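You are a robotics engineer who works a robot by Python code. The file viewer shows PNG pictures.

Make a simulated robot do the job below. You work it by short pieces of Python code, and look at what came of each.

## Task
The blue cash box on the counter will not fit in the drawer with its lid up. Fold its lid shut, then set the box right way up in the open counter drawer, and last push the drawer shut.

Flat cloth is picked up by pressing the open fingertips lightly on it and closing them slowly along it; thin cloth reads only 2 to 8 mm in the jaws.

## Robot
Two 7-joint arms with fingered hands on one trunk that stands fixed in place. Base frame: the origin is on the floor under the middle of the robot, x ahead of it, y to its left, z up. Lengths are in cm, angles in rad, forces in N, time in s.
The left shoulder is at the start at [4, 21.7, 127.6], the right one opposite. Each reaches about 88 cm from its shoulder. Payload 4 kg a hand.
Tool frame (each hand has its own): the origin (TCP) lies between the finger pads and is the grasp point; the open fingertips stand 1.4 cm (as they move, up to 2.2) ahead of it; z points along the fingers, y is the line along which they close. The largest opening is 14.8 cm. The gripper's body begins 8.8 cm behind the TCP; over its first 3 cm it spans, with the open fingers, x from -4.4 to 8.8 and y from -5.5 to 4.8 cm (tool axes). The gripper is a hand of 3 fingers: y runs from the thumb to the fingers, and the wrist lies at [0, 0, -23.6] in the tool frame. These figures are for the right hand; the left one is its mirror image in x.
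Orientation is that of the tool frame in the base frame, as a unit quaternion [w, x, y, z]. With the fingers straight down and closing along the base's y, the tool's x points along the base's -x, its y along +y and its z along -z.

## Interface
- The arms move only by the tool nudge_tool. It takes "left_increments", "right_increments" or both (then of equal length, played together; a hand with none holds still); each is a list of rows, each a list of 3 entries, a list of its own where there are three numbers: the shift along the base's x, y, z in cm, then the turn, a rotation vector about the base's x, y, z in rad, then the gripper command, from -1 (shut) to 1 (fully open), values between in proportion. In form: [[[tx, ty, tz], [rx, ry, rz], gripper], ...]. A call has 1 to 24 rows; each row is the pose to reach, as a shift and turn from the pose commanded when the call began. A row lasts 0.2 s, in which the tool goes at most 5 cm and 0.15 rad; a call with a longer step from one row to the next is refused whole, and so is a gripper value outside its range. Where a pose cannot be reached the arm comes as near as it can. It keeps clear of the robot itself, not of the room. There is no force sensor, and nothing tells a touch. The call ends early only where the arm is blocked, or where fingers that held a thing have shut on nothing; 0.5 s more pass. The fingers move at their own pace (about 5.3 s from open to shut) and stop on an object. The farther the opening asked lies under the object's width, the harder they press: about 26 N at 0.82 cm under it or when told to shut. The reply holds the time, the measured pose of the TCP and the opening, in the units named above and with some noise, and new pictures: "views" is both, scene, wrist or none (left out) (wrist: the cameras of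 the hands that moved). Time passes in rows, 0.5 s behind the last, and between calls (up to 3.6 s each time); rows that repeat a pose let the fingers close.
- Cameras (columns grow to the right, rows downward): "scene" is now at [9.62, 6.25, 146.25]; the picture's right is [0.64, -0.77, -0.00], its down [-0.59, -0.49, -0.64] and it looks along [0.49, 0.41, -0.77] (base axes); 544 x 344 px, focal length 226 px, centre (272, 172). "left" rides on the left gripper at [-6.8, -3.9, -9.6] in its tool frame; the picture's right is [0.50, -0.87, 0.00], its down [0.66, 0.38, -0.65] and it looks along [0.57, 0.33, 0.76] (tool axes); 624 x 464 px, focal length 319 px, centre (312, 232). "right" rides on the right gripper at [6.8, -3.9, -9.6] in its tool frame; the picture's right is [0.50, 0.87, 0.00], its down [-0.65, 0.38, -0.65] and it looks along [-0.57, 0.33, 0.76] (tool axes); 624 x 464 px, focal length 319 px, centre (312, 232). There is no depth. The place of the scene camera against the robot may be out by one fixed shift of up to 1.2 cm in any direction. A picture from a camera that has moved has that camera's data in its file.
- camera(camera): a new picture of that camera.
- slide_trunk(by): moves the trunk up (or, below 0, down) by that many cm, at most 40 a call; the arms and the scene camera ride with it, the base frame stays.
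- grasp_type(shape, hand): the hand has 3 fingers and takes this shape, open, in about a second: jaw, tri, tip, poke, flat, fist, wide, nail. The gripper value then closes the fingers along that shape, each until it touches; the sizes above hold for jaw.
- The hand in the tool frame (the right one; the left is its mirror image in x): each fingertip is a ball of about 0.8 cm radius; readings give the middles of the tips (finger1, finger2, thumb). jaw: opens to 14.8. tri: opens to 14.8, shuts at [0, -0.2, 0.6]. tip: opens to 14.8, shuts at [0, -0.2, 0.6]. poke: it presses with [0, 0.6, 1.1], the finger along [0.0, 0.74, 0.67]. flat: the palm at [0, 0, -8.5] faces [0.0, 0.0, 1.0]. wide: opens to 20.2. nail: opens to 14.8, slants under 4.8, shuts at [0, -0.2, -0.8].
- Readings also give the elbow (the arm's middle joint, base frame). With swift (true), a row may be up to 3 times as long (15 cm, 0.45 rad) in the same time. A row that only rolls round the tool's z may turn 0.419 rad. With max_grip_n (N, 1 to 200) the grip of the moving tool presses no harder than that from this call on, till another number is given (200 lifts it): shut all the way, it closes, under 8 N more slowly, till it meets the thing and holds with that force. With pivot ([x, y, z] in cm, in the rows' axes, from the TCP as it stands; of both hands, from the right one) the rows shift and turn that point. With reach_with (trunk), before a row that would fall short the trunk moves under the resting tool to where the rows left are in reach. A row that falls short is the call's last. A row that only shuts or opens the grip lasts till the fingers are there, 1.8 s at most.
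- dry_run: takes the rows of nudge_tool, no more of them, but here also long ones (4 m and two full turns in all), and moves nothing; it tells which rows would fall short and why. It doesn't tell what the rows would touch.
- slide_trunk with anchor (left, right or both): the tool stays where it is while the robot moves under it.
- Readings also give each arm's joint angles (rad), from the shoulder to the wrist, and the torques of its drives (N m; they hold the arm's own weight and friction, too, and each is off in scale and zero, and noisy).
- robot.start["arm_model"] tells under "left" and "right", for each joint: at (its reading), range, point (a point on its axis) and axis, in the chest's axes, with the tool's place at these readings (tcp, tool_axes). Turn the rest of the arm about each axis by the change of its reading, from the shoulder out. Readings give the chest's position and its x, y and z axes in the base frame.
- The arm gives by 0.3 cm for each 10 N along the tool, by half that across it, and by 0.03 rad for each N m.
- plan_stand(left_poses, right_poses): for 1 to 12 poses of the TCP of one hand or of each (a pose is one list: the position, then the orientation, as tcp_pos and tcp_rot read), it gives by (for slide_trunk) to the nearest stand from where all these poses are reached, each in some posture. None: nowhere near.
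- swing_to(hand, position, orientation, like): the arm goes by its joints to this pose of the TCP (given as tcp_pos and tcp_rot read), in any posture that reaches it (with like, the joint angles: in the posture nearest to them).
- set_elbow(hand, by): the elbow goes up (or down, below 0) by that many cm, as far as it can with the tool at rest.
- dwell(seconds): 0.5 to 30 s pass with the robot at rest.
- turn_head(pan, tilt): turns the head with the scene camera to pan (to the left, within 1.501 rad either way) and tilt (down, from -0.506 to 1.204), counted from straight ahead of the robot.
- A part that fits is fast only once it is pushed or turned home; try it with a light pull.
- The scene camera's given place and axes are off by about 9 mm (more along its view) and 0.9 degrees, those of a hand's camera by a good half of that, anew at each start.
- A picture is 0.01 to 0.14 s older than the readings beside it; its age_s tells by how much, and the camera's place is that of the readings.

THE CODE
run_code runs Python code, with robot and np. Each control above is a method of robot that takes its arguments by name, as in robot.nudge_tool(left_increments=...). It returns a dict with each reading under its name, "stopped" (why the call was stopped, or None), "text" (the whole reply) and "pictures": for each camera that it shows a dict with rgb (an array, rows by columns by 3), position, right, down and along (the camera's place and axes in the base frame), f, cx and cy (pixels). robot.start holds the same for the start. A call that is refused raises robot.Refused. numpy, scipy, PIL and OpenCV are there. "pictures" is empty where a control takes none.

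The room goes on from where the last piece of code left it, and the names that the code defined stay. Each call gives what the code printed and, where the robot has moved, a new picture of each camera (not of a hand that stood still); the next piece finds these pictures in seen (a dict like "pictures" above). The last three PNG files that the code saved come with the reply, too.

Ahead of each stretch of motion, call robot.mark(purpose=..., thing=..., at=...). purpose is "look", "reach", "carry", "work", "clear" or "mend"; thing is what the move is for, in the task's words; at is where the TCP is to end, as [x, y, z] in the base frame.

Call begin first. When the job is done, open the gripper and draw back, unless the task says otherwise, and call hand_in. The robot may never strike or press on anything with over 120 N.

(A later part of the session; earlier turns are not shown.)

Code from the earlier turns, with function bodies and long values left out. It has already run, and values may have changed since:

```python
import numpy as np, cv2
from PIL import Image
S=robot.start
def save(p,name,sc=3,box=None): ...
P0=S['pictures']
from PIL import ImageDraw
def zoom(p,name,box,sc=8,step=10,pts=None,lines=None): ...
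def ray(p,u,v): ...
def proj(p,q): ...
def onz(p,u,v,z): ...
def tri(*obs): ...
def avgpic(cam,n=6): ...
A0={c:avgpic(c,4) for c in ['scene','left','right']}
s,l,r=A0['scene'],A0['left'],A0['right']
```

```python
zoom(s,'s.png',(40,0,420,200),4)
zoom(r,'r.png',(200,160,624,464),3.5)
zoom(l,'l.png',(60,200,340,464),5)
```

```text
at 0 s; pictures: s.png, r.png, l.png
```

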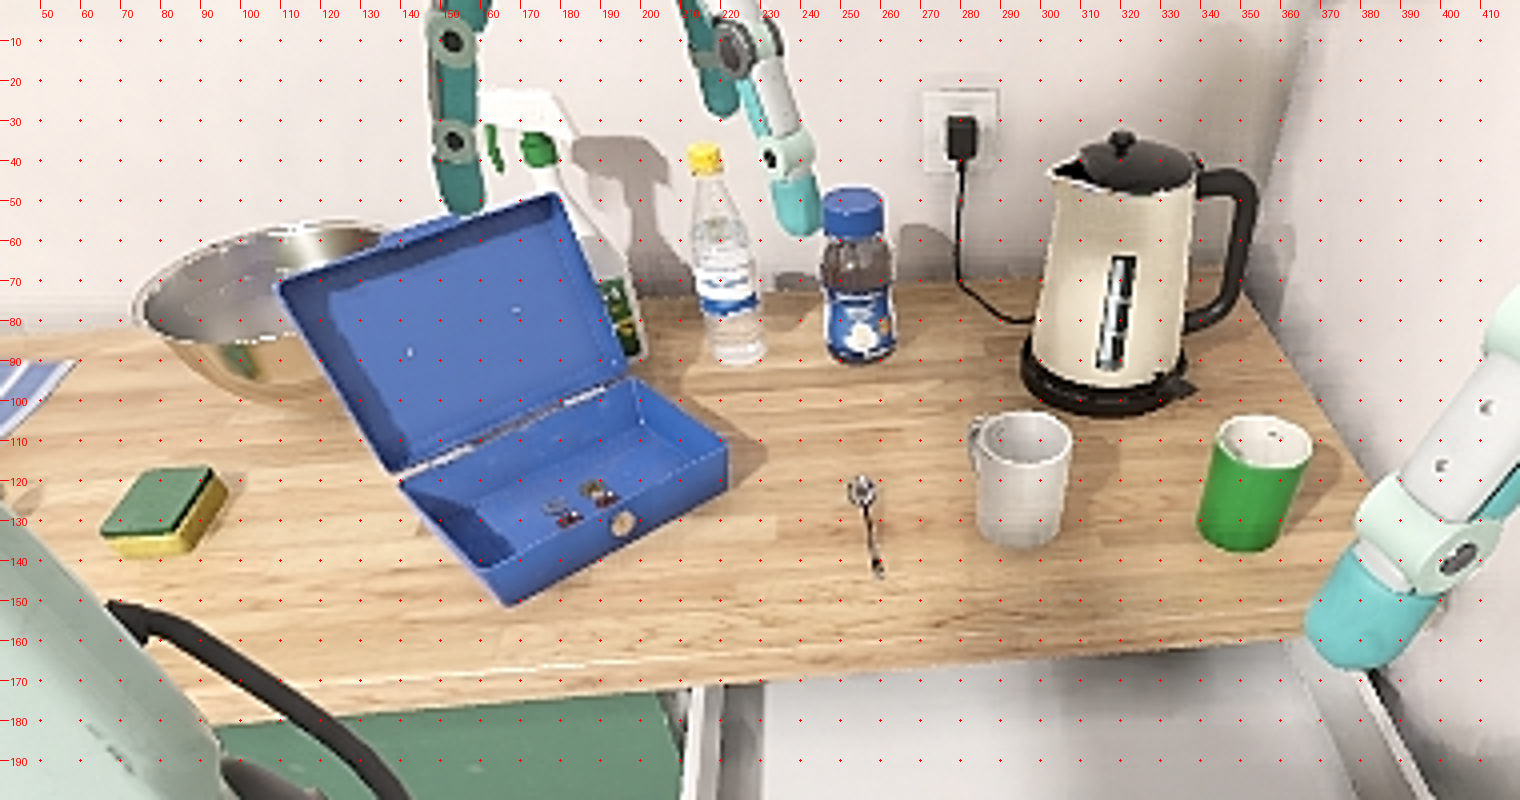

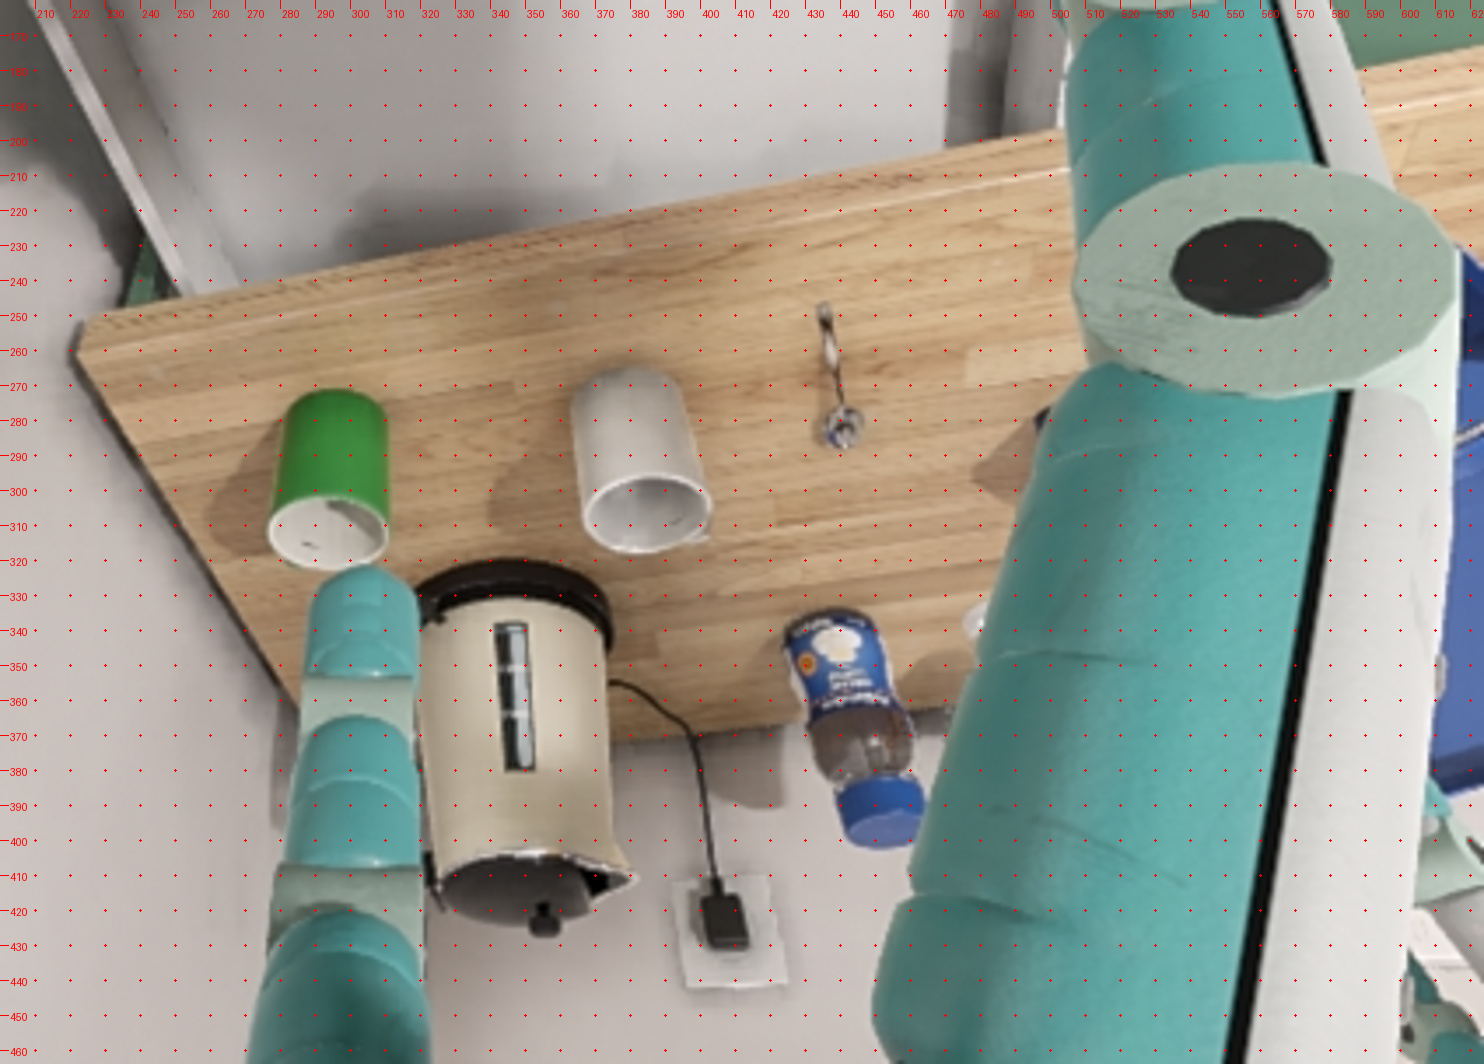

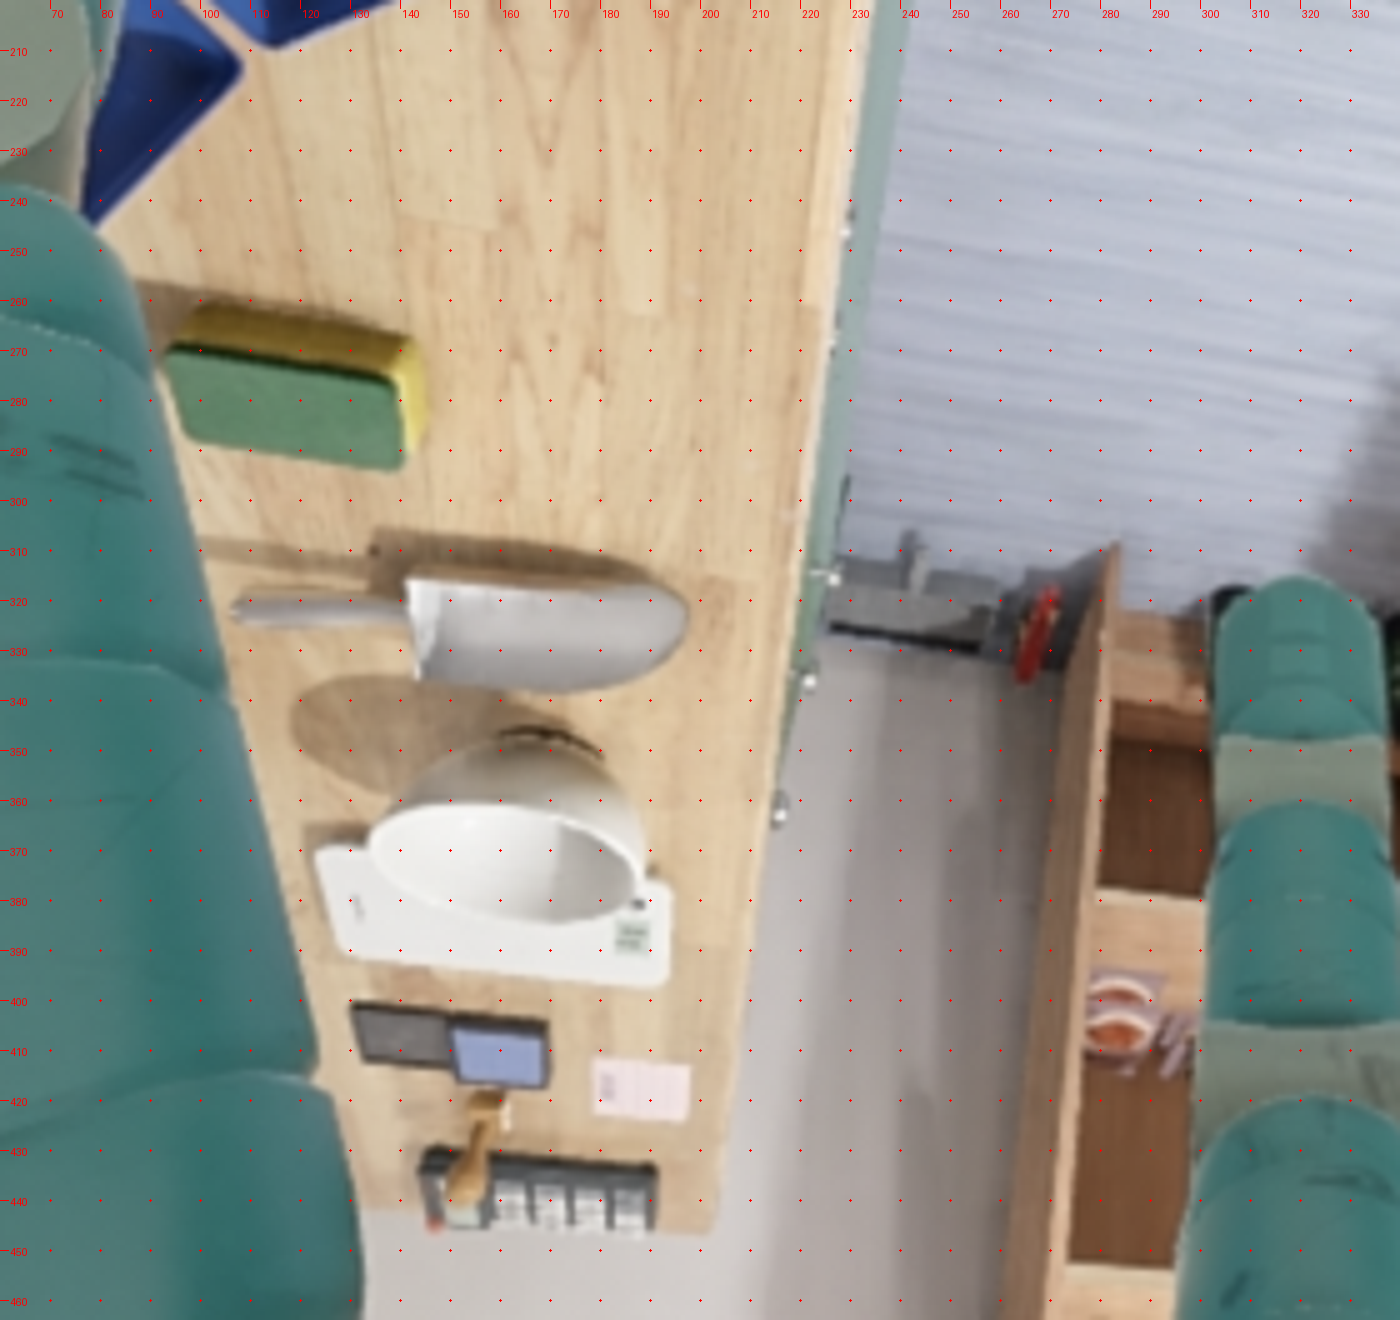

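```python
from scipy.optimize import least_squares
from scipy.spatial.transform import Rotation as Rot
def corr(p,e):
    # e: 6 errors in camera axes (cm, rad)
    M=np.array([p['right'],p['down'],p['along']],float).T
    U,_,Vt=np.linalg.svd(M);M=U@Vt
    M2=M@Rot.from_rotvec(e[3:]).as_matrix()
    q=dict(p);q['position']=np.array(p['position'])+M@e[:3];q['right'],q['down'],q['along']=M2.T
    return q
PICS={'s':(s,'scene'),'l':(l,'left'),'r':(r,'right')}
X0=dict(cy=np.radians(44.5),cn=60,cz=91,ct=3.5,cb=125,uL=-15,uR=48,nF=32.5,tF=1.8,zF=88,zFb=76,sL=-12,sR=45,st=1.2,zS=85,zD=78,nI=35,
        bx=41.5,by=76.5,ba=-0.12,W=24.5,D=17,H=5.3,th=1.9,hg=0.3,hz=0.2)
FREE={'knob':[32,9,83],'spb':[62,59,91],'spe':[54,50,91],'kk':[95,50,110],'plug':[100,75,105],'coin':[39,75,91],'lock':[40,67,94],'cap':[85,75,105],'spout':[90,50,108]}
for k,v in FREE.items():
    for i in range(3): X0[k+str(i)]=v[i]
def model(x):
    n=np.array([np.cos(x['cy']),np.sin(x['cy']),0]);u=np.array([n[1],-n[0],0]);Z=np.array([0,0,1.])
    C=lambda a,b,z:a*u+b*n+z*Z
    ex=np.array([np.cos(x['ba']),np.sin(x['ba']),0]);ey=np.array([-ex[1],ex[0],0])
    B=lambda a,b,z:np.array([x['bx'],x['by'],x['cz']])+a*ex+b*ey+z*Z
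    def L(a,b,z,th=None): # lid point given in closed box coords
        th=x['th'] if th is None else th
        hy=x['D']/2+x['hg'];hz=x['H']+x['hz']
        dy=b-hy;dz=z-hz
        return B(a,hy+dy*np.cos(th)+dz*np.sin(th),hz-dy*np.sin(th)+dz*np.cos(th))
    return C,B,L,u,n,ex,ey
def feats(x):
    C,B,L,u,n,ex,ey=model(x);Z=np.array([0,0,1.]);g=x
    W,D,H=g['W']/2,g['D']/2,g['H']
    LN=dict(ctop=(C(0,g['cn'],g['cz']),u),cbot=(C(0,g['cn'],g['cz']-g['ct']),u),cback=(C(0,g['cb'],g['cz']),u),
      fto=(C(0,g['nF'],g['zF']),u),fti=(C(0,g['nF']+g['tF'],g['zF']),u),fbo=(C(0,g['nF'],g['zFb']),u),
      lso=(C(g['sL'],0,g['zS']),n),lsi=(C(g['sL']+g['st'],0,g['zS']),n),lfl=(C(g['sL']+g['st'],0,g['zD']),n),
      rso=(C(g['sR'],0,g['zS']),n),rsi=(C(g['sR']-g['st'],0,g['zS']),n),rfl=(C(g['sR']-g['st'],0,g['zD']),n),
      ffl=(C(0,g['nI'],g['zD']),u),
      bft=(B(0,-D,H),ex),bfb=(B(0,-D,0),ex),blt=(B(-W,0,H),ey),brt=(B(W,0,H),ey),bbt=(B(0,D,H),ex),
      bfr=(B(W-.1,-D+.1,0),Z),bfl=(B(-W+.1,-D+.1,0),Z),
      lf=(L(0,-D,H),ex),ll=(L(-W,0,H),L(-W,1,H)-L(-W,0,H)),lr=(L(W,0,H),L(-W,1,H)-L(-W,0,H)),lb=(L(0,D,H),ex))
    PT=dict(fRto=C(g['uR'],g['nF'],g['zF']),fRti=C(g['uR'],g['nF']+g['tF'],g['zF']),fLto=C(g['uL'],g['nF'],g['zF']),fLti=C(g['uL'],g['nF']+g['tF'],g['zF']),
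      fRb=C(g['uR'],g['nF'],g['zFb']),fLb=C(g['uL'],g['nF'],g['zFb']))
    for k in FREE: PT[k]=np.array([g[k+str(i)] for i in range(3)])
    return LN,PT
OL=[('s','ctop',[(150,168.5),(190,165.6),(360,152)]),('s','cbot',[(90,181.3),(190,173.8),(360,159.7)]),('s','cback',[(50,83),(205,74),(290,69.5)]),
('s','fti',[(215,257.7),(436,235.3)]),('s','fto',[(210,264.7),(438,240.5)]),('s','fbo',[(325,268.7),(415,258.7)]),
('s','lso',[(213,172),(205,257)]),('s','lsi',[(216,172),(209.5,257)]),('s','lfl',[(221,172),(216,257)]),
('s','rsi',[(378.5,170),(414.5,237)]),('s','rso',[(381.5,170),(418.3,236.5)]),('s','rfl',[(364,168),(399,237)]),
('s','bft',[(163,142),(221,111.6)]),('s','bfb',[(169,151.6),(221,123.3)]),('s','blt',[(140,123),(158,141.7)]),('s','brt',[(200,95),(221,109.6)]),('s','bbt',[(143,118.8),(196,95)]),('s','bfr',[(222.3,117)]),('s','bfl',[(163,147.5)]),
('s','lf',[(112,69.5),(175,48.5)]),('s','ll',[(109,74),(136,117.5)]),('s','lr',[(180.5,50),(197,90)]),('s','lb',[(140,118.2),(195,93.8)]),
('l','lso',[(251,70.5),(414,115.3)]),('l','lsi',[(253,62.5),(411,107)]),('l','lfl',[(255,50.5),(404,93)]),('l','ffl',[(404,93),(443,5)]),
('l','fti',[(414,139),(480.5,2)]),('l','fto',[(421.5,142),(496,2)]),('l','cbot',[(259.3,2),(240.5,140),(226.5,250),(202.7,445)]),
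('l','bft',[(60,11),(188,174)]),('l','bfb',[(83,11),(192,155)]),('l','blt',[(188,179),(118,209.5)]),('l','brt',[(47,4),(2,36.5)]),('l','bbt',[(110,208),(97,196)]),('l','bfl',[(192.3,168)]),('l','bfr',[(67,5)]),
('l','ll',[(107,216.5),(80,245)]),('l','lb',[(107,210.5),(95,199)]),
('r','fto',[(168,126.5),(564,16.5)]),('r','fti',[(172,134.5),(562,29)]),('r','fbo',[(250,83.5),(518,7)]),
('r','lso',[(531,39),(523,97)]),('r','lsi',[(522,43),(515,98)]),('r','lfl',[(501,49),(486,198)]),
('r','rso',[(192.5,130),(251,244)]),('r','rsi',[(198,130),(256,243)]),('r','rfl',[(217,129),(268,240)]),
('r','ctop',[(223,261),(505,208),(620,186)]),('r','cbot',[(224,251),(503,196.5),(620,173.8)]),('r','cback',[(376,372),(468,362)])]
OP=[('s','fRto',440,240.5),('s','fRti',437,235.3),('r','fRto',166,127),('r','fRti',170,135),('l','fLti',414,139),('l','fLto',421.5,142),('r','fLti',564,28.5),('r','fLto',566.5,16),('s','fRb',417,258.3),('r','fLb',522,6),
('s','knob',315.5,263.5),('r','knob',341,66),('s','spb',255.4,122.7),('r','spb',440.7,282),('s','spe',259.8,144),('r','spe',435.2,246.5),
('s','kk',320.5,34.5),('r','kk',355.7,425),('s','plug',280.3,34),('r','plug',406.7,423),('s','coin',182.5,130),('l','coin',123,123.5),('s','lock',195.8,130.8),('l','lock',142,98.6),('s','cap',253.5,49),('r','cap',453,397),('s','spout',301.3,42.7),('r','spout',382.5,411)]
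PRI={'hg':(0.3,0.2),'hz':(0.1,0.2)}
def fit(X0,featf,OL,OP,PRI,extra=None,verbose=True):
    keys=list(X0);cams=['scene','left','right']
    def unpack(v):
        return dict(zip(keys,v[:len(keys)])),{c:v[len(keys)+6*i:len(keys)+6*i+6] for i,c in enumerate(cams)}
    def res(v,names=None):
        x,E=unpack(v);LN,PT=featf(x);Q={k:corr(p,E[c]) for k,(p,c) in PICS.items()};R=[]
        for k,nm,pts in OL:
            p=Q[k];a,d=LN[nm];N=np.cross(a-p['position'],d)
            c=np.array([N@p['right'],N@p['down'],N@p['along']]);c/=np.hypot(c[0],c[1])
            for (U,V) in pts:
                R.append((c[0]*(U-p['cx'])+c[1]*(V-p['cy'])+c[2]*p['f'])/0.5)
                if names is not None:names.append((k,nm,U,V))
        for k,nm,U,V in OP:
            R+=list((proj(Q[k],PT[nm])-[U,V])/0.7)
            if names is not None:names+= [(k,nm)]*2
        for k,(m,sg) in PRI.items():R.append((x[k]-m)/sg)
        for c in cams:
            f=1 if c=='scene' else .55
            R+=list(E[c]/(f*np.array([.7,.7,.9,.011,.011,.011])))
        if extra: R+=list(extra(x,Q))
        return np.array(R)
    v0=np.r_[[X0[k] for k in keys],np.zeros(18)]
    o=least_squares(res,v0,loss='soft_l1',f_scale=2,x_scale='jac')
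    x,E=unpack(o.x);sd=np.sqrt(np.diag(np.linalg.pinv(o.jac.T@o.jac)))
    nm=[];rr=res(o.x,nm)
    if verbose:
        print({k:(round(float(x[k]),3),round(float(sd[i]),2)) for i,k in enumerate(keys)})
        print({c:E[c].round(3) for c in E}); print('rms',np.sqrt(np.mean(rr**2)))
        print([(nm[i],round(rr[i],1)) for i in range(len(nm)) if abs(rr[i])>2], rr[len(nm):].round(1))
    return x,E
def Rq(q): return Rot.from_quat([q[1],q[2],q[3],q[0]])
def tips(st,h): return np.array(st[h+'_tcp_pos'])+Rq(st[h+'_tcp_rot']).apply(np.array(st[h+'_fingertips']))
x,E=fit(X0,feats,OL,OP,PRI)
for h in ['left','right']:
    for t in tips(S,h): print(h,t.round(1),proj(s,t).round(1),proj(corr(s,E['scene']),t).round(1))
```

```text
{'cy': (0.787, 0.0), 'cn': (62.469, 0.49), 'cz': (91.822, 0.74), 'ct': (3.712, 0.13), 'cb': (123.854, 1.29), 'uL': (-16.119, 0.5), 'uR': (49.256, 0.7), 'nF': (31.69, 0.33), 'tF': (1.628, 0.05), 'zF': (87.959, 0.81), 'zFb': (74.686, 1.03), 'sL': (-13.059, 0.52), 'sR': (46.108, 0.73), 'st': (1.224, 0.05), 'zS': (85.321, 1.01), 'zD': (77.897, 1.15), 'nI': (34.744, 0.39), 'bx': (41.995, 0.42), 'by': (75.242, 0.85), 'ba': (-0.108, 0.01), 'W': (24.84, 0.36), 'D': (16.427, 0.26), 'H': (4.722, 0.13), 'th': (1.835, 0.03), 'hg': (0.318, 0.05), 'hz': (0.284, 0.13), 'knob0': (34.105, 0.42), 'knob1': (10.592, 0.38), 'knob2': (80.805, 1.46), 'spb0': (59.106, 1.06), 'spb1': (54.699, 1.38), 'spb2': (93.168, 1.41), 'spe0': (51.671, 0.82), 'spe1': (45.954, 1.09), 'spe2': (92.604, 1.35), 'kk0': (90.552, 2.08), 'kk1': (49.772, 1.42), 'kk2': (115.674, 0.92), 'plug0': (97.861, 2.52), 'plug1': (73.555, 2.31), 'plug2': (108.868, 1.23), 'coin0': (39.77, 0.42), 'coin1': (73.295, 0.91), 'coin2': (92.464, 0.89), 'lock0': (40.964, 0.4), 'lock1': (66.195, 0.78), 'lock2': (95.025, 0.82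), 'cap0': (78.695, 1.68), 'cap1': (72.024, 1.98), 'cap2': (108.812, 1.09), 'spout0': (86.353, 1.93), 'spout1': (54.89, 1.53), 'spout2': (112.968, 0.98)}
{'scene': array([0.581, 0.165, 0.458, 0.005, 0.001, 0.014]), 'left': array([-0.028,  0.083, -0.149, -0.001,  0.002,  0.003]), 'right': array([ 0.142, -0.067, -0.036,  0.01 , -0.004, -0.012])}
rms 1.045975159358365
[(('l', 'fti', 480.5, 2), np.float64(-2.9)), (('l', 'fto', 496, 2), np.float64(2.5)), (('l', 'bft', 60, 11), np.float64(4.3)), (('l', 'bfl', 192.3, 168), np.float64(3.1)), (('l', 'bfr', 67, 5), np.float64(-8.4)), (('r', 'rfl', 217, 129), np.float64(-2.8))] [ 0.1  0.9  0.8  0.2  0.5  0.5  0.1  1.2 -0.1  0.2 -0.3 -0.2  0.3  0.5
  0.4 -0.2 -0.1  1.6 -0.7 -2. ]
left [ 42.6  46.2 130.4] [224.6  26.3] [219.   26.3]
left [ 28.4  46.3 130.6] [160.9  48.2] [154.2  48.7]
left [ 35.5  33.9 130.5] [243.5  54.9] [237.6  54.3]
right [ 24.2   7.4 133.4] [382.2 160.4] [376.9 157.6]
right [ 38.4   7.4 133.4] [435.3  86.7] [430.9  82.7]
right [ 31.2  -5.  133.4] [593.3 187.8] [593.7 182.6]
at 0 s; pictures: none, as the robot has not moved
```

```python
C,B,L,u,n,ex,ey=model(x);Z=np.array([0,0,1.])
sc=corr(s,E['scene'])
W,D,H=x['W']/2,x['D']/2,x['H']
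def boxlines(F,W,D,z0,z1):
    c=[(-W,-D),(W,-D),(W,D),(-W,D)];o=[]
    for i in range(4):
        a,b=c[i],c[(i+1)%4]
        o+=[(F(*a,z0),F(*b,z0)),(F(*a,z1),F(*b,z1)),(F(*a,z0),F(*a,z1))]
    return o
zoom(sc,'s.png',(95,35,245,165),9,lines=boxlines(B,W,D,0,H)+boxlines(L,W,D,H,H+2.1))
def onplane(p,U,V,a,nn):
    o,d=ray(p,U,V);return o+d*((a-o)@nn)/(d@nn)
ln=L(0,0,1)-L(0,0,0);lb=L(0,1,0)-L(0,0,0)
for nm,U,V,zz in [('riv',142.5,88,2),('riv',169,77.5,2),('tab',135.5,59,.3),('tab',154,53,.3),('tab',135.5,59,1.5)]:
    q=onplane(sc,U,V,L(0,0,H+zz),ln)-L(0,0,H);print(nm,round(q@ex,2),round(q@lb,2))
for nm,U,V,zz in [('bowl rim near',105,84,102),('bowl rim L',73,77,102),('bowl rim far',120,55.5,102),('spray base',196,90,91.8),('sponge',97,123,91.8),('sponge',86,139,91.8),('mug',295,131,91.8)]:
    q=onz(sc,U,V,zz);print(nm,q.round(1),'box ab',((q-B(0,0,0))@ex).round(1),((q-B(0,0,0))@ey).round(1),'un',(q@u).round(1),(q@n).round(1))
# helpers
from scipy.spatial.transform import Slerp
CMD={h:[np.array(S[h+'_tcp_pos'],float),Rq(S[h+'_tcp_rot']),1.0] for h in ['left','right']}
def quat(R): q=R.as_quat();return [q[3],q[0],q[1],q[2]]
def Rzy(z,y):
    z=np.array(z,float);z/=np.linalg.norm(z);y=np.array(y,float);y=y-z*(y@z);y/=np.linalg.norm(y)
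    return Rot.from_matrix(np.array([np.cross(y,z),y,z]).T)
def rows(h,poses):
    p0,R0,_=CMD[h]
    return [[[float(v) for v in p-p0],[float(v) for v in (R*R0.inv()).as_rotvec()],float(g)] for p,R,g in poses]
def seg(a,b,N,ease=True):
    sl=Slerp([0,1],Rot.concatenate([a[1],b[1]]));o=[]
    for i in range(1,N+1):
        t=i/N
        if ease:t=0.5*t+0.5*(3*t*t-2*t**3)
        o.append([a[0]+(b[0]-a[0])*t,sl(t),a[2]+(b[2]-a[2])*t])
    return o
def gv(w): return 2*w/14.8-1
def lidpose(th,phi,w,a=-6.5,ins=2.0,clr=0.0,t=2.1):
    zt=ey*np.sin(phi)-Z*np.cos(phi);yt=ey*np.cos(phi)+Z*np.sin(phi)
    Ep=L(a,-D,H+t,th);F=Ep+ins*zt+(0.95+clr)*yt
    rho=w/2+0.8
    return [F-0.6*zt-rho/2*yt,Rzy(zt,yt),gv(w)]
for ph in [28,32,36]:
    P=lidpose(x['th'],np.radians(ph),8,clr=1.2)
    wr=P[0]-23.6*P[1].apply([0,0,1]);print(ph,P[0].round(1),np.linalg.norm(wr-[4,21.7,127.6]))
    print(robot.dry_run(left_increments=rows('left',seg(CMD['left'],P,16)))['text'])
```

```text
riv -5.18 -0.0
riv 5.0 -0.11
tab -3.07 -8.92
tab 3.3 -8.95
tab -2.79 -8.81
bowl rim near [ 32.5 107.4 102. ] box ab -12.9 31.0 un -52.8 99.0
bowl rim L [ 27.1 123.1 102. ] box ab -20.0 45.9 un -67.7 106.3
bowl rim far [ 48.8 127.7 102. ] box ab 1.1 52.9 un -55.6 124.9
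spray base [61.2 93.  91.8] box ab 17.2 19.7 un -22.3 109.1
sponge [ 21.9 103.7  91.8] box ab -23.1 26.1 un -57.7 88.9
sponge [15.1 97.3 91.8] box ab -29.1 19.0 un -58.0 79.6
mug [65.9 41.3 91.8] box ab 27.4 -31.2 un 17.5 75.7
28 [ 37.2  91.  111.2] 66.57864850988726
left hand would fall short: row 15, 16 (row 15: joint 1, 7 at its end (1 is at the shoulder); short by 1.3 cm and 0.017 rad; no clear posture reaches the last pose from here; it does with the tool turned by [0.524, -0.052, 0.0] rad about the base axes; with reach_with the robot looks for a place from which the rows are in reach)
left fingertips at the last pose, as now bent (base frame): [[44.5, 94.1, 112.7], [30.3, 95.6, 112.7], [36.2, 84.0, 106.9]]
32 [ 37.2  91.  111.2] 65.30369568133598
left hand would fall short: row 16 (row 16: joint 1 at its end (1 is at the shoulder); short by 1.1 cm and 0.0 rad; no clear posture reaches the last pose from here; it does with the tool turned by [0.524, -0.052, 0.0] rad about the base axes; with reach_with the robot looks for a place from which the rows are in reach)
left fingertips at the last pose, as now bent (base frame): [[44.5, 94.0, 113.0], [30.4, 95.6, 113.0], [36.3, 84.5, 106.5]]
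36 [ 37.2  91.1 111.2] 64.09038383158442
every row is in reach
left fingertips at the last pose, as now bent (base frame): [[44.5, 94.0, 113.3], [30.3, 95.6, 113.3], [36.3, 84.9, 106.1]]
at 0 s; pictures: scene, s.png
```

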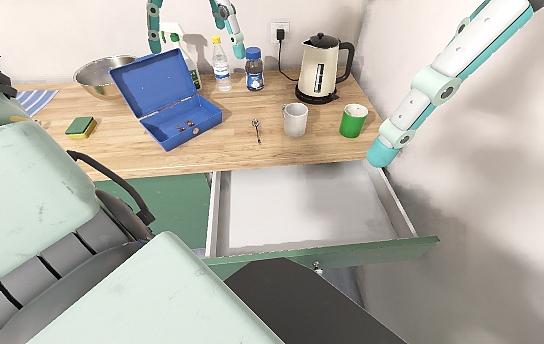

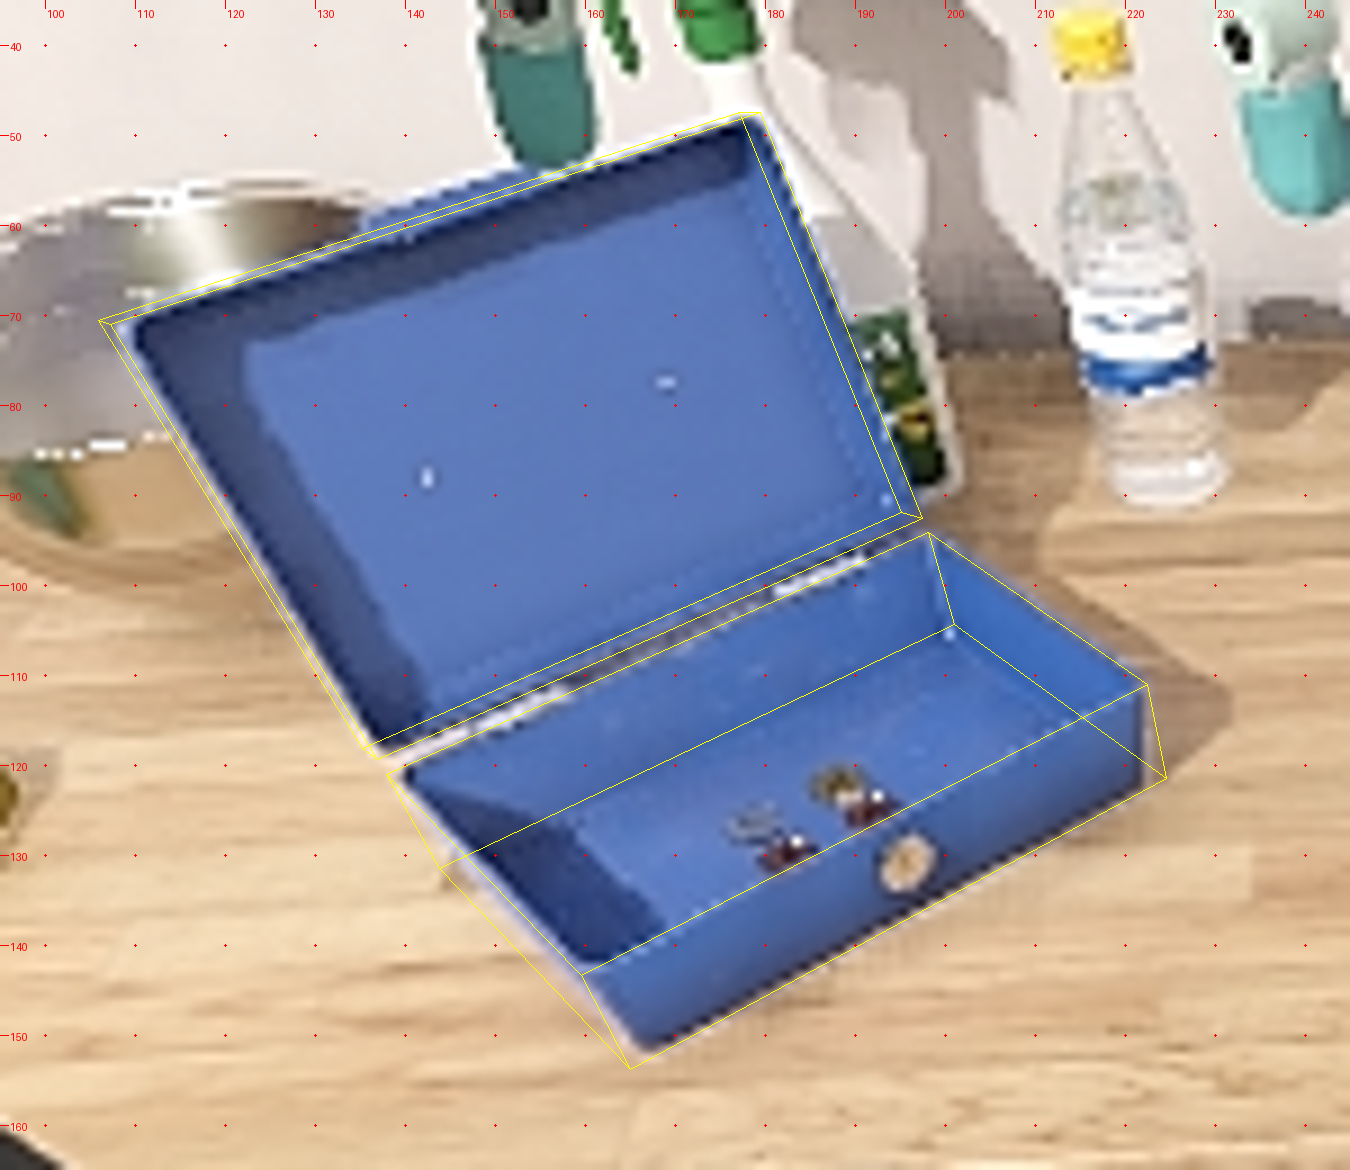

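```python
AM=S['arm_model']
def fk(h,q,dz=0,st=S):
    m=AM[h];R=np.eye(3);t=np.zeros(3);pts=[]
    for i in range(7):
        p=np.array(m['point'][i]);a=np.array(m['axis'][i]);a=a/np.linalg.norm(a)
        pts.append(R@p+t)
        Ri=Rot.from_rotvec(a*(q[i]-m['at'][i])).as_matrix()
        t=t+R@(p-Ri@p);R=R@Ri
    CA=np.array(st['chest axes']).T;cp=np.array(st['chest position'])+[0,0,dz]
    return CA@(R@np.array(m['tcp'])+t)+cp,Rot.from_matrix(CA@R@np.array(m['tool_axes']).T),np.array(pts)@CA.T+cp
def ik(h,p,R,q0,dz=0,st=S,w=0.05):
    lo,hi=np.array(AM[h]['range']).T
    def f(q):
        P,RR,_=fk(h,q,dz,st);return np.r_[P-p,30*(RR*R.inv()).as_rotvec(),w*(q-q0)]
    o=least_squares(f,np.clip(q0,lo+.03,hi-.03),bounds=(lo+.02,hi-.02),max_nfev=60)
    return o.x,np.linalg.norm(o.fun[:6])
q0=np.array(S['left_joint angles'])
print(fk('left',q0)[0],fk('left',q0)[2].round(1))
def tilt(phi,psi=0):
    zt=ey*np.sin(phi)-Z*np.cos(phi);yt=ey*np.cos(phi)+Z*np.sin(phi)
    return Rzy(zt*np.cos(psi)+ex*np.sin(psi),yt)
KP=[lidpose(x['th'],np.radians(37),8,a=-7,clr=1.2),lidpose(np.radians(60),np.radians(32),6.2,a=-7),lidpose(0,np.radians(30),6.2,a=-7),
    [B(0,0,9),tilt(np.radians(10),np.radians(4)),0],[B(0,0,15),tilt(np.radians(10),np.radians(4)),0],
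    [C(8,48.5,87),Rot.from_rotvec([0,0,-.68])*tilt(np.radians(10),np.radians(4)),0]]
for dz in [0,-8,-15]:
    q=q0.copy();prev=CMD['left'];print('dz',dz)
    for P in KP:
        for pp in seg(prev,P,6): q,e=ik('left',pp[0],pp[1],q,dz)
        prev=P;print(q.round(2),round(e,2),'elbow',fk('left',q,dz)[2][3].round(0))
print(robot.plan_stand(left_poses=[[float(v) for v in list(P[0])+quat(P[1])] for P in KP])['text'])
```

```text
[ 35.0550669   42.13359126 131.44402492] [[  4.   14.7 127.6]
 [  4.   21.7 127.6]
 [  4.2  29.6 135.3]
 [  7.6  47.5 153.4]
 [ 16.8  47.2 155.4]
 [ 35.   42.1 155. ]
 [ 35.   42.1 149.5]]
dz 0
[-1.02  1.97  0.27  0.55 -1.53  1.04 -2.6 ] 0.0 elbow [ 18.  55. 133.]
[-0.22  2.01 -0.33  1.43 -1.95  1.15 -1.97] 0.0 elbow [ 10.  55. 141.]
[-0.48  1.86 -0.18  1.77 -2.36  1.18 -1.44] 0.0 elbow [ 11.  57. 135.]
[-1.1   1.97  0.42  0.83 -1.37  1.23 -2.55] 0.0 elbow [ 19.  55. 132.]
[-0.9   1.98  0.34  0.84 -1.45  1.38 -2.6 ] 0.0 elbow [ 18.  55. 135.]
[-1.13  2.55  0.23  2.19 -2.47  0.65 -0.68] 3.4 elbow [ 33.  42. 138.]
dz -8
[-0.96  2.05  0.27  0.35 -1.49  1.24 -2.85] 0.0 elbow [ 20.  54. 127.]
[-0.12  2.08 -0.29  1.37 -1.91  1.32 -2.17] 0.0 elbow [  9.  54. 136.]
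[-0.16  1.95 -0.35  1.82 -2.24  1.29 -1.61] 0.0 elbow [  9.  56. 131.]
[-0.85  2.01  0.29  0.82 -1.44  1.41 -2.63] 0.0 elbow [ 18.  54. 128.]
[-0.75  2.06  0.24  0.75 -1.46  1.56 -2.74] 0.0 elbow [ 18.  54. 131.]
[-1.13  2.34  0.57  2.27 -2.3   1.07 -1.12] 0.0 elbow [ 29.  47. 129.]
dz -15
[-0.88  2.11  0.28  0.24 -1.57  1.37 -2.98] 1.07 elbow [ 21.  53. 123.]
[-0.09  2.12 -0.18  1.26 -1.93  1.51 -2.37] 0.0 elbow [  9.  53. 131.]
[ 0.03  1.99 -0.34  1.81 -2.19  1.47 -1.81] 0.0 elbow [  6.  56. 127.]
[-0.75  2.07  0.27  0.73 -1.5   1.6  -2.76] 0.0 elbow [ 18.  53. 124.]
[-0.76  2.16  0.25  0.53 -1.48  1.78 -2.95] 0.0 elbow [ 21.  52. 126.]
[-0.93  2.3   0.6   2.31 -2.09  1.17 -1.3 ] 0.0 elbow [ 26.  48. 126.]
by: None
at 0 s; pictures: scene
```

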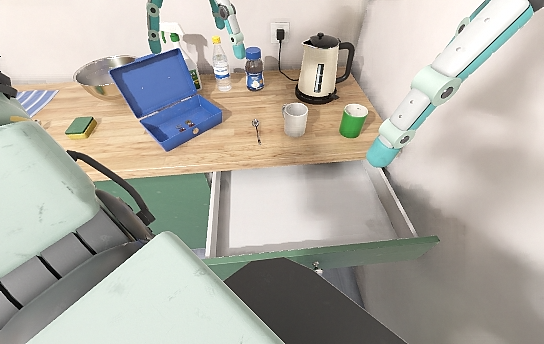

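```python
LAST=S
def show(st,h='left'):
    print('stopped',st['stopped'],'t',st['clock'])
    for k in ['tcp_pos','tcp_rot','gripper_width','fingertips','joint angles','joint torques','elbow']:print(' ',k,st[h+'_'+k])
    print('  chest',st['chest position'],'err',(np.array(st[h+'_tcp_pos'])-CMD[h][0]).round(2),(Rq(st[h+'_tcp_rot'])*CMD[h][1].inv()).as_rotvec().round(3))
def go(h,poses,**kw):
    global LAST
    st=robot.nudge_tool(**{h+'_increments':rows(h,poses)},**kw)
    CMD[h]=list(poses[-1]);LAST=st;show(st,h)
    if st['stopped']:print(st['text'])
    return st
def dry(h,poses): 
    t=robot.dry_run(**{h+'_increments':rows(h,poses)})['text'];print(t);return 'every row is in reach' in t
P=lidpose(x['th'],np.radians(37),8,a=-7,clr=1.2)
pre=[P[0]-8*P[1].apply([0,0,1]),P[1],P[2]]
path=seg(CMD['left'],pre,14)
if dry('left',path):
    robot.mark(purpose='reach',thing='lid of the blue cash box',at=[float(v) for v in P[0]])
    st=go('left',path)
    A1={c:avgpic(c,3) for c in ['scene','left','right']};S1=st
    zoom(corr(A1['left'],E['left']),'l.png',(0,0,624,464),2.5,step=20,lines=boxlines(B,W,D,0,H)+boxlines(L,W,D,H,H+2.1))
    zoom(corr(A1['scene'],E['scene']),'s.png',(60,0,245,165),7,pts=tips(st,'left'))
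```

```text
every row is in reach
left fingertips at the last pose, as now bent (base frame): [[43.4, 89.3, 119.8], [29.3, 90.8, 119.8], [35.3, 80.3, 112.4]]
stopped None t 4.3
  tcp_pos [35.94, 86.51, 117.89]
  tcp_rot [0.017, 0.052, 0.947, 0.317]
  gripper_width 7.96
  fingertips [[-4.08, 2.39, 0.59], [4.08, 2.37, 0.6], [-0.03, -4.77, 0.59]]
  joint angles [-0.344, 1.97, -0.082, 1.018, -1.936, 1.25, -2.374]
  joint torques [7.77, 19.95, 4.78, -2.52, -0.46, -0.31, 0.01]
  elbow [11.69, 55.6, 139.94]
  chest [0.4, 0.37, 127.56] err [-0.23  0.09  0.25] [ 0.     0.001 -0.001]
at 4 s; pictures: scene, left, l.png, s.png
```

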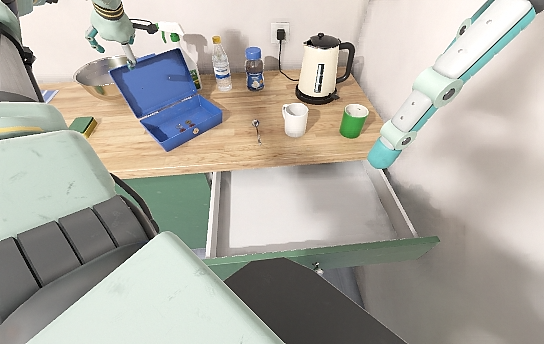

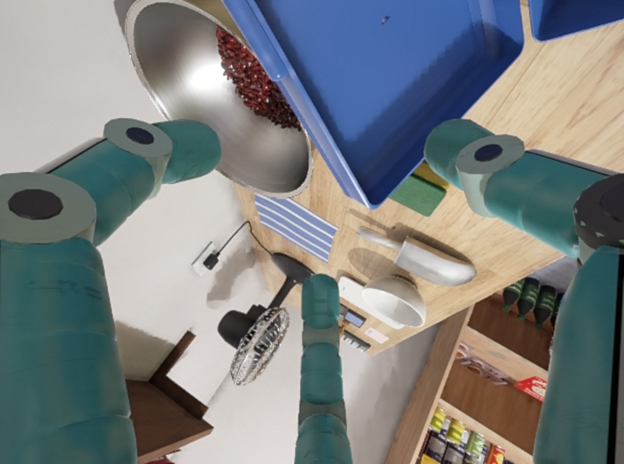

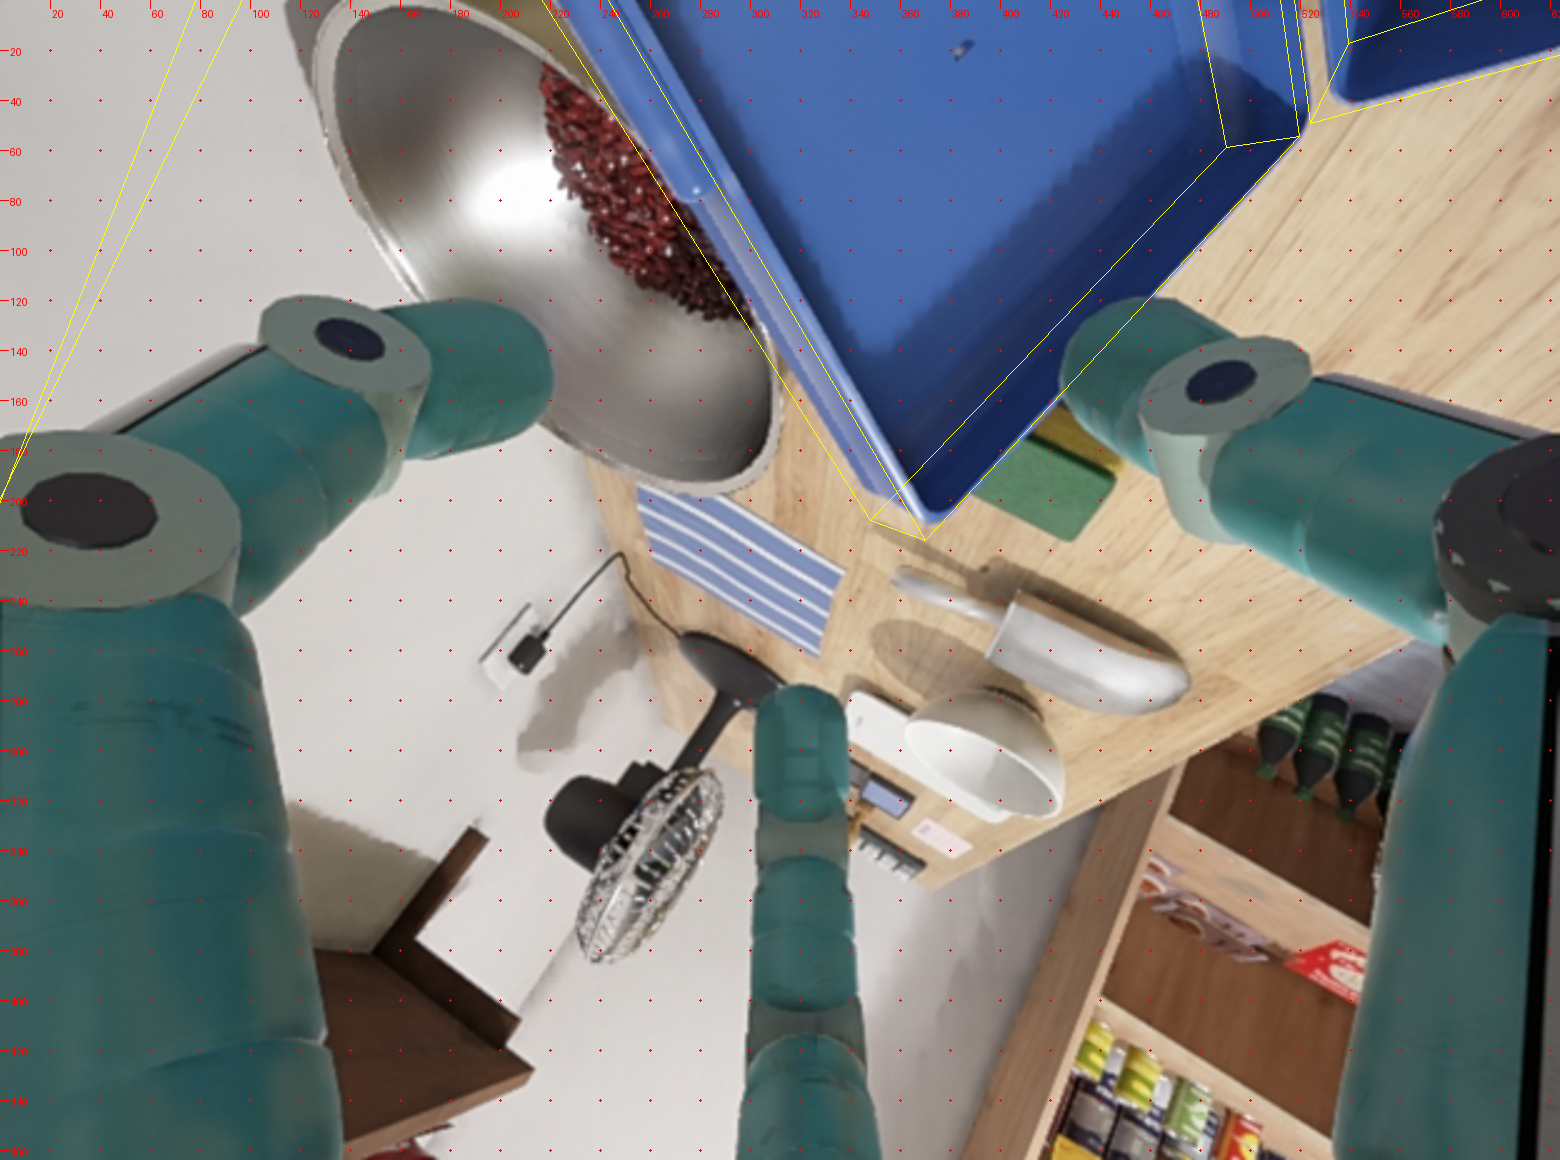

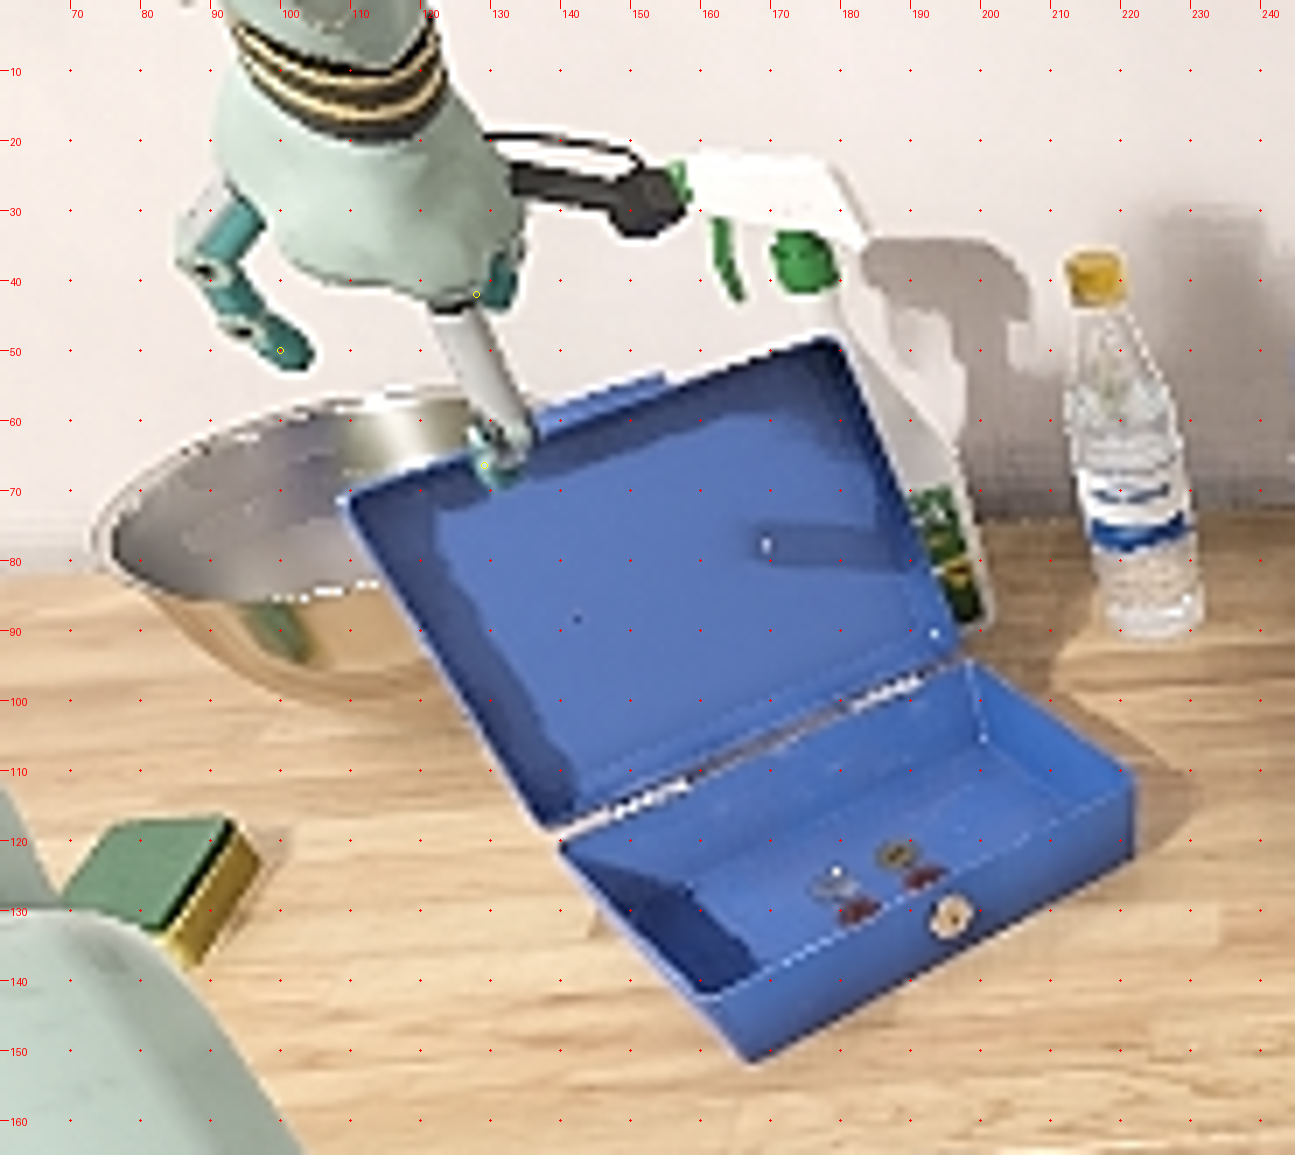

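```python
def lidpose2(th,phi,w,a=-6.3,ins=2.2,clr=0.0,t=2.0):
    th=np.radians(th);phi=np.radians(phi);pf=phi-np.radians(8)
    zt=ey*np.sin(phi)-Z*np.cos(phi);yt=ey*np.cos(phi)+Z*np.sin(phi)
    pf=max(pf,np.pi/2-th)
    zf=ey*np.sin(pf)-Z*np.cos(pf);yf=ey*np.cos(pf)+Z*np.sin(pf)
    F=L(a,-D,H+t,th)+ins*zf+(0.88+clr)*yf
    rho=w/2+0.8
    return [F-0.6*zt-rho/2*yt,Rzy(zt,yt),gv(w)]
P=lidpose2(105,37,8,clr=0.8)
path=seg(CMD['left'],P,5)
for th in [101,96,90,84,77,70,63,56,50,45]:
    f=(105-th)/60
    path.append(lidpose2(th,37-5*f,8-2.0*min(1,f*1.6),ins=2.2+0.8*f))
for p_ in path: 
    q=p_[0]-B(0,0,0);print(np.round([q@ex,q@ey,q[2]],1),round(p_[2],2))
if dry('left',path):
    robot.mark(purpose='work',thing='lid of the blue cash box',at=[float(v) for v in path[-1][0]])
    st=go('left',path,max_grip_n=8)
    A2={c:avgpic(c,3) for c in ['scene','left']};S2=st
    L45=lambda a,b,z:L(a,b,z,np.radians(45))
    zoom(corr(A2['scene'],E['scene']),'s.png',(80,10,245,165),7,pts=tips(st,'left'),lines=boxlines(B,W,D,0,H)+boxlines(L45,W,D,H,H+2.0))
```

```text
[-6.9 11.1 24.7] 0.08
[-6.7 12.1 23.1] 0.08
[-6.6 13.2 21.4] 0.08
[-6.4 14.1 19.7] 0.08
[-6.3 14.8 18.7] 0.08
[-6.3 13.  18.6] 0.05
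[-6.3 11.7 19. ] 0.02
[-6.3 10.  19.2] -0.03
[-6.3  8.3 19.3] -0.07
[-6.3  6.4 19.1] -0.12
[-6.3  4.4 18.7] -0.17
[-6.3  2.6 18.1] -0.19
[-6.3  1.  17.4] -0.19
[-6.3 -0.3 16.7] -0.19
[-6.3 -1.3 16.1] -0.19
every row is in reach
left fingertips at the last pose, as now bent (base frame): [[39.7, 76.5, 108.8], [31.6, 77.4, 108.8], [35.0, 70.9, 105.0]]
stopped None t 7.9
  tcp_pos [35.34, 74.6, 107.95]
  tcp_rot [0.017, 0.054, 0.96, 0.276]
  gripper_width 5.88
  fingertips [[-3.22, 1.94, 0.54], [3.18, 1.92, 0.58], [0.09, -3.83, 0.6]]
  joint angles [-0.127, 1.932, -0.328, 1.587, -2.166, 1.272, -1.852]
  joint torques [7.12, 18.96, 6.37, -2.71, -0.61, -0.16, -0.07]
  elbow [8.56, 56.08, 139.25]
  chest [0.43, 0.36, 127.58] err [-0.25 -0.05  0.06] [ 0.001 -0.003 -0.005]
at 8 s; pictures: scene, left, s.png
```

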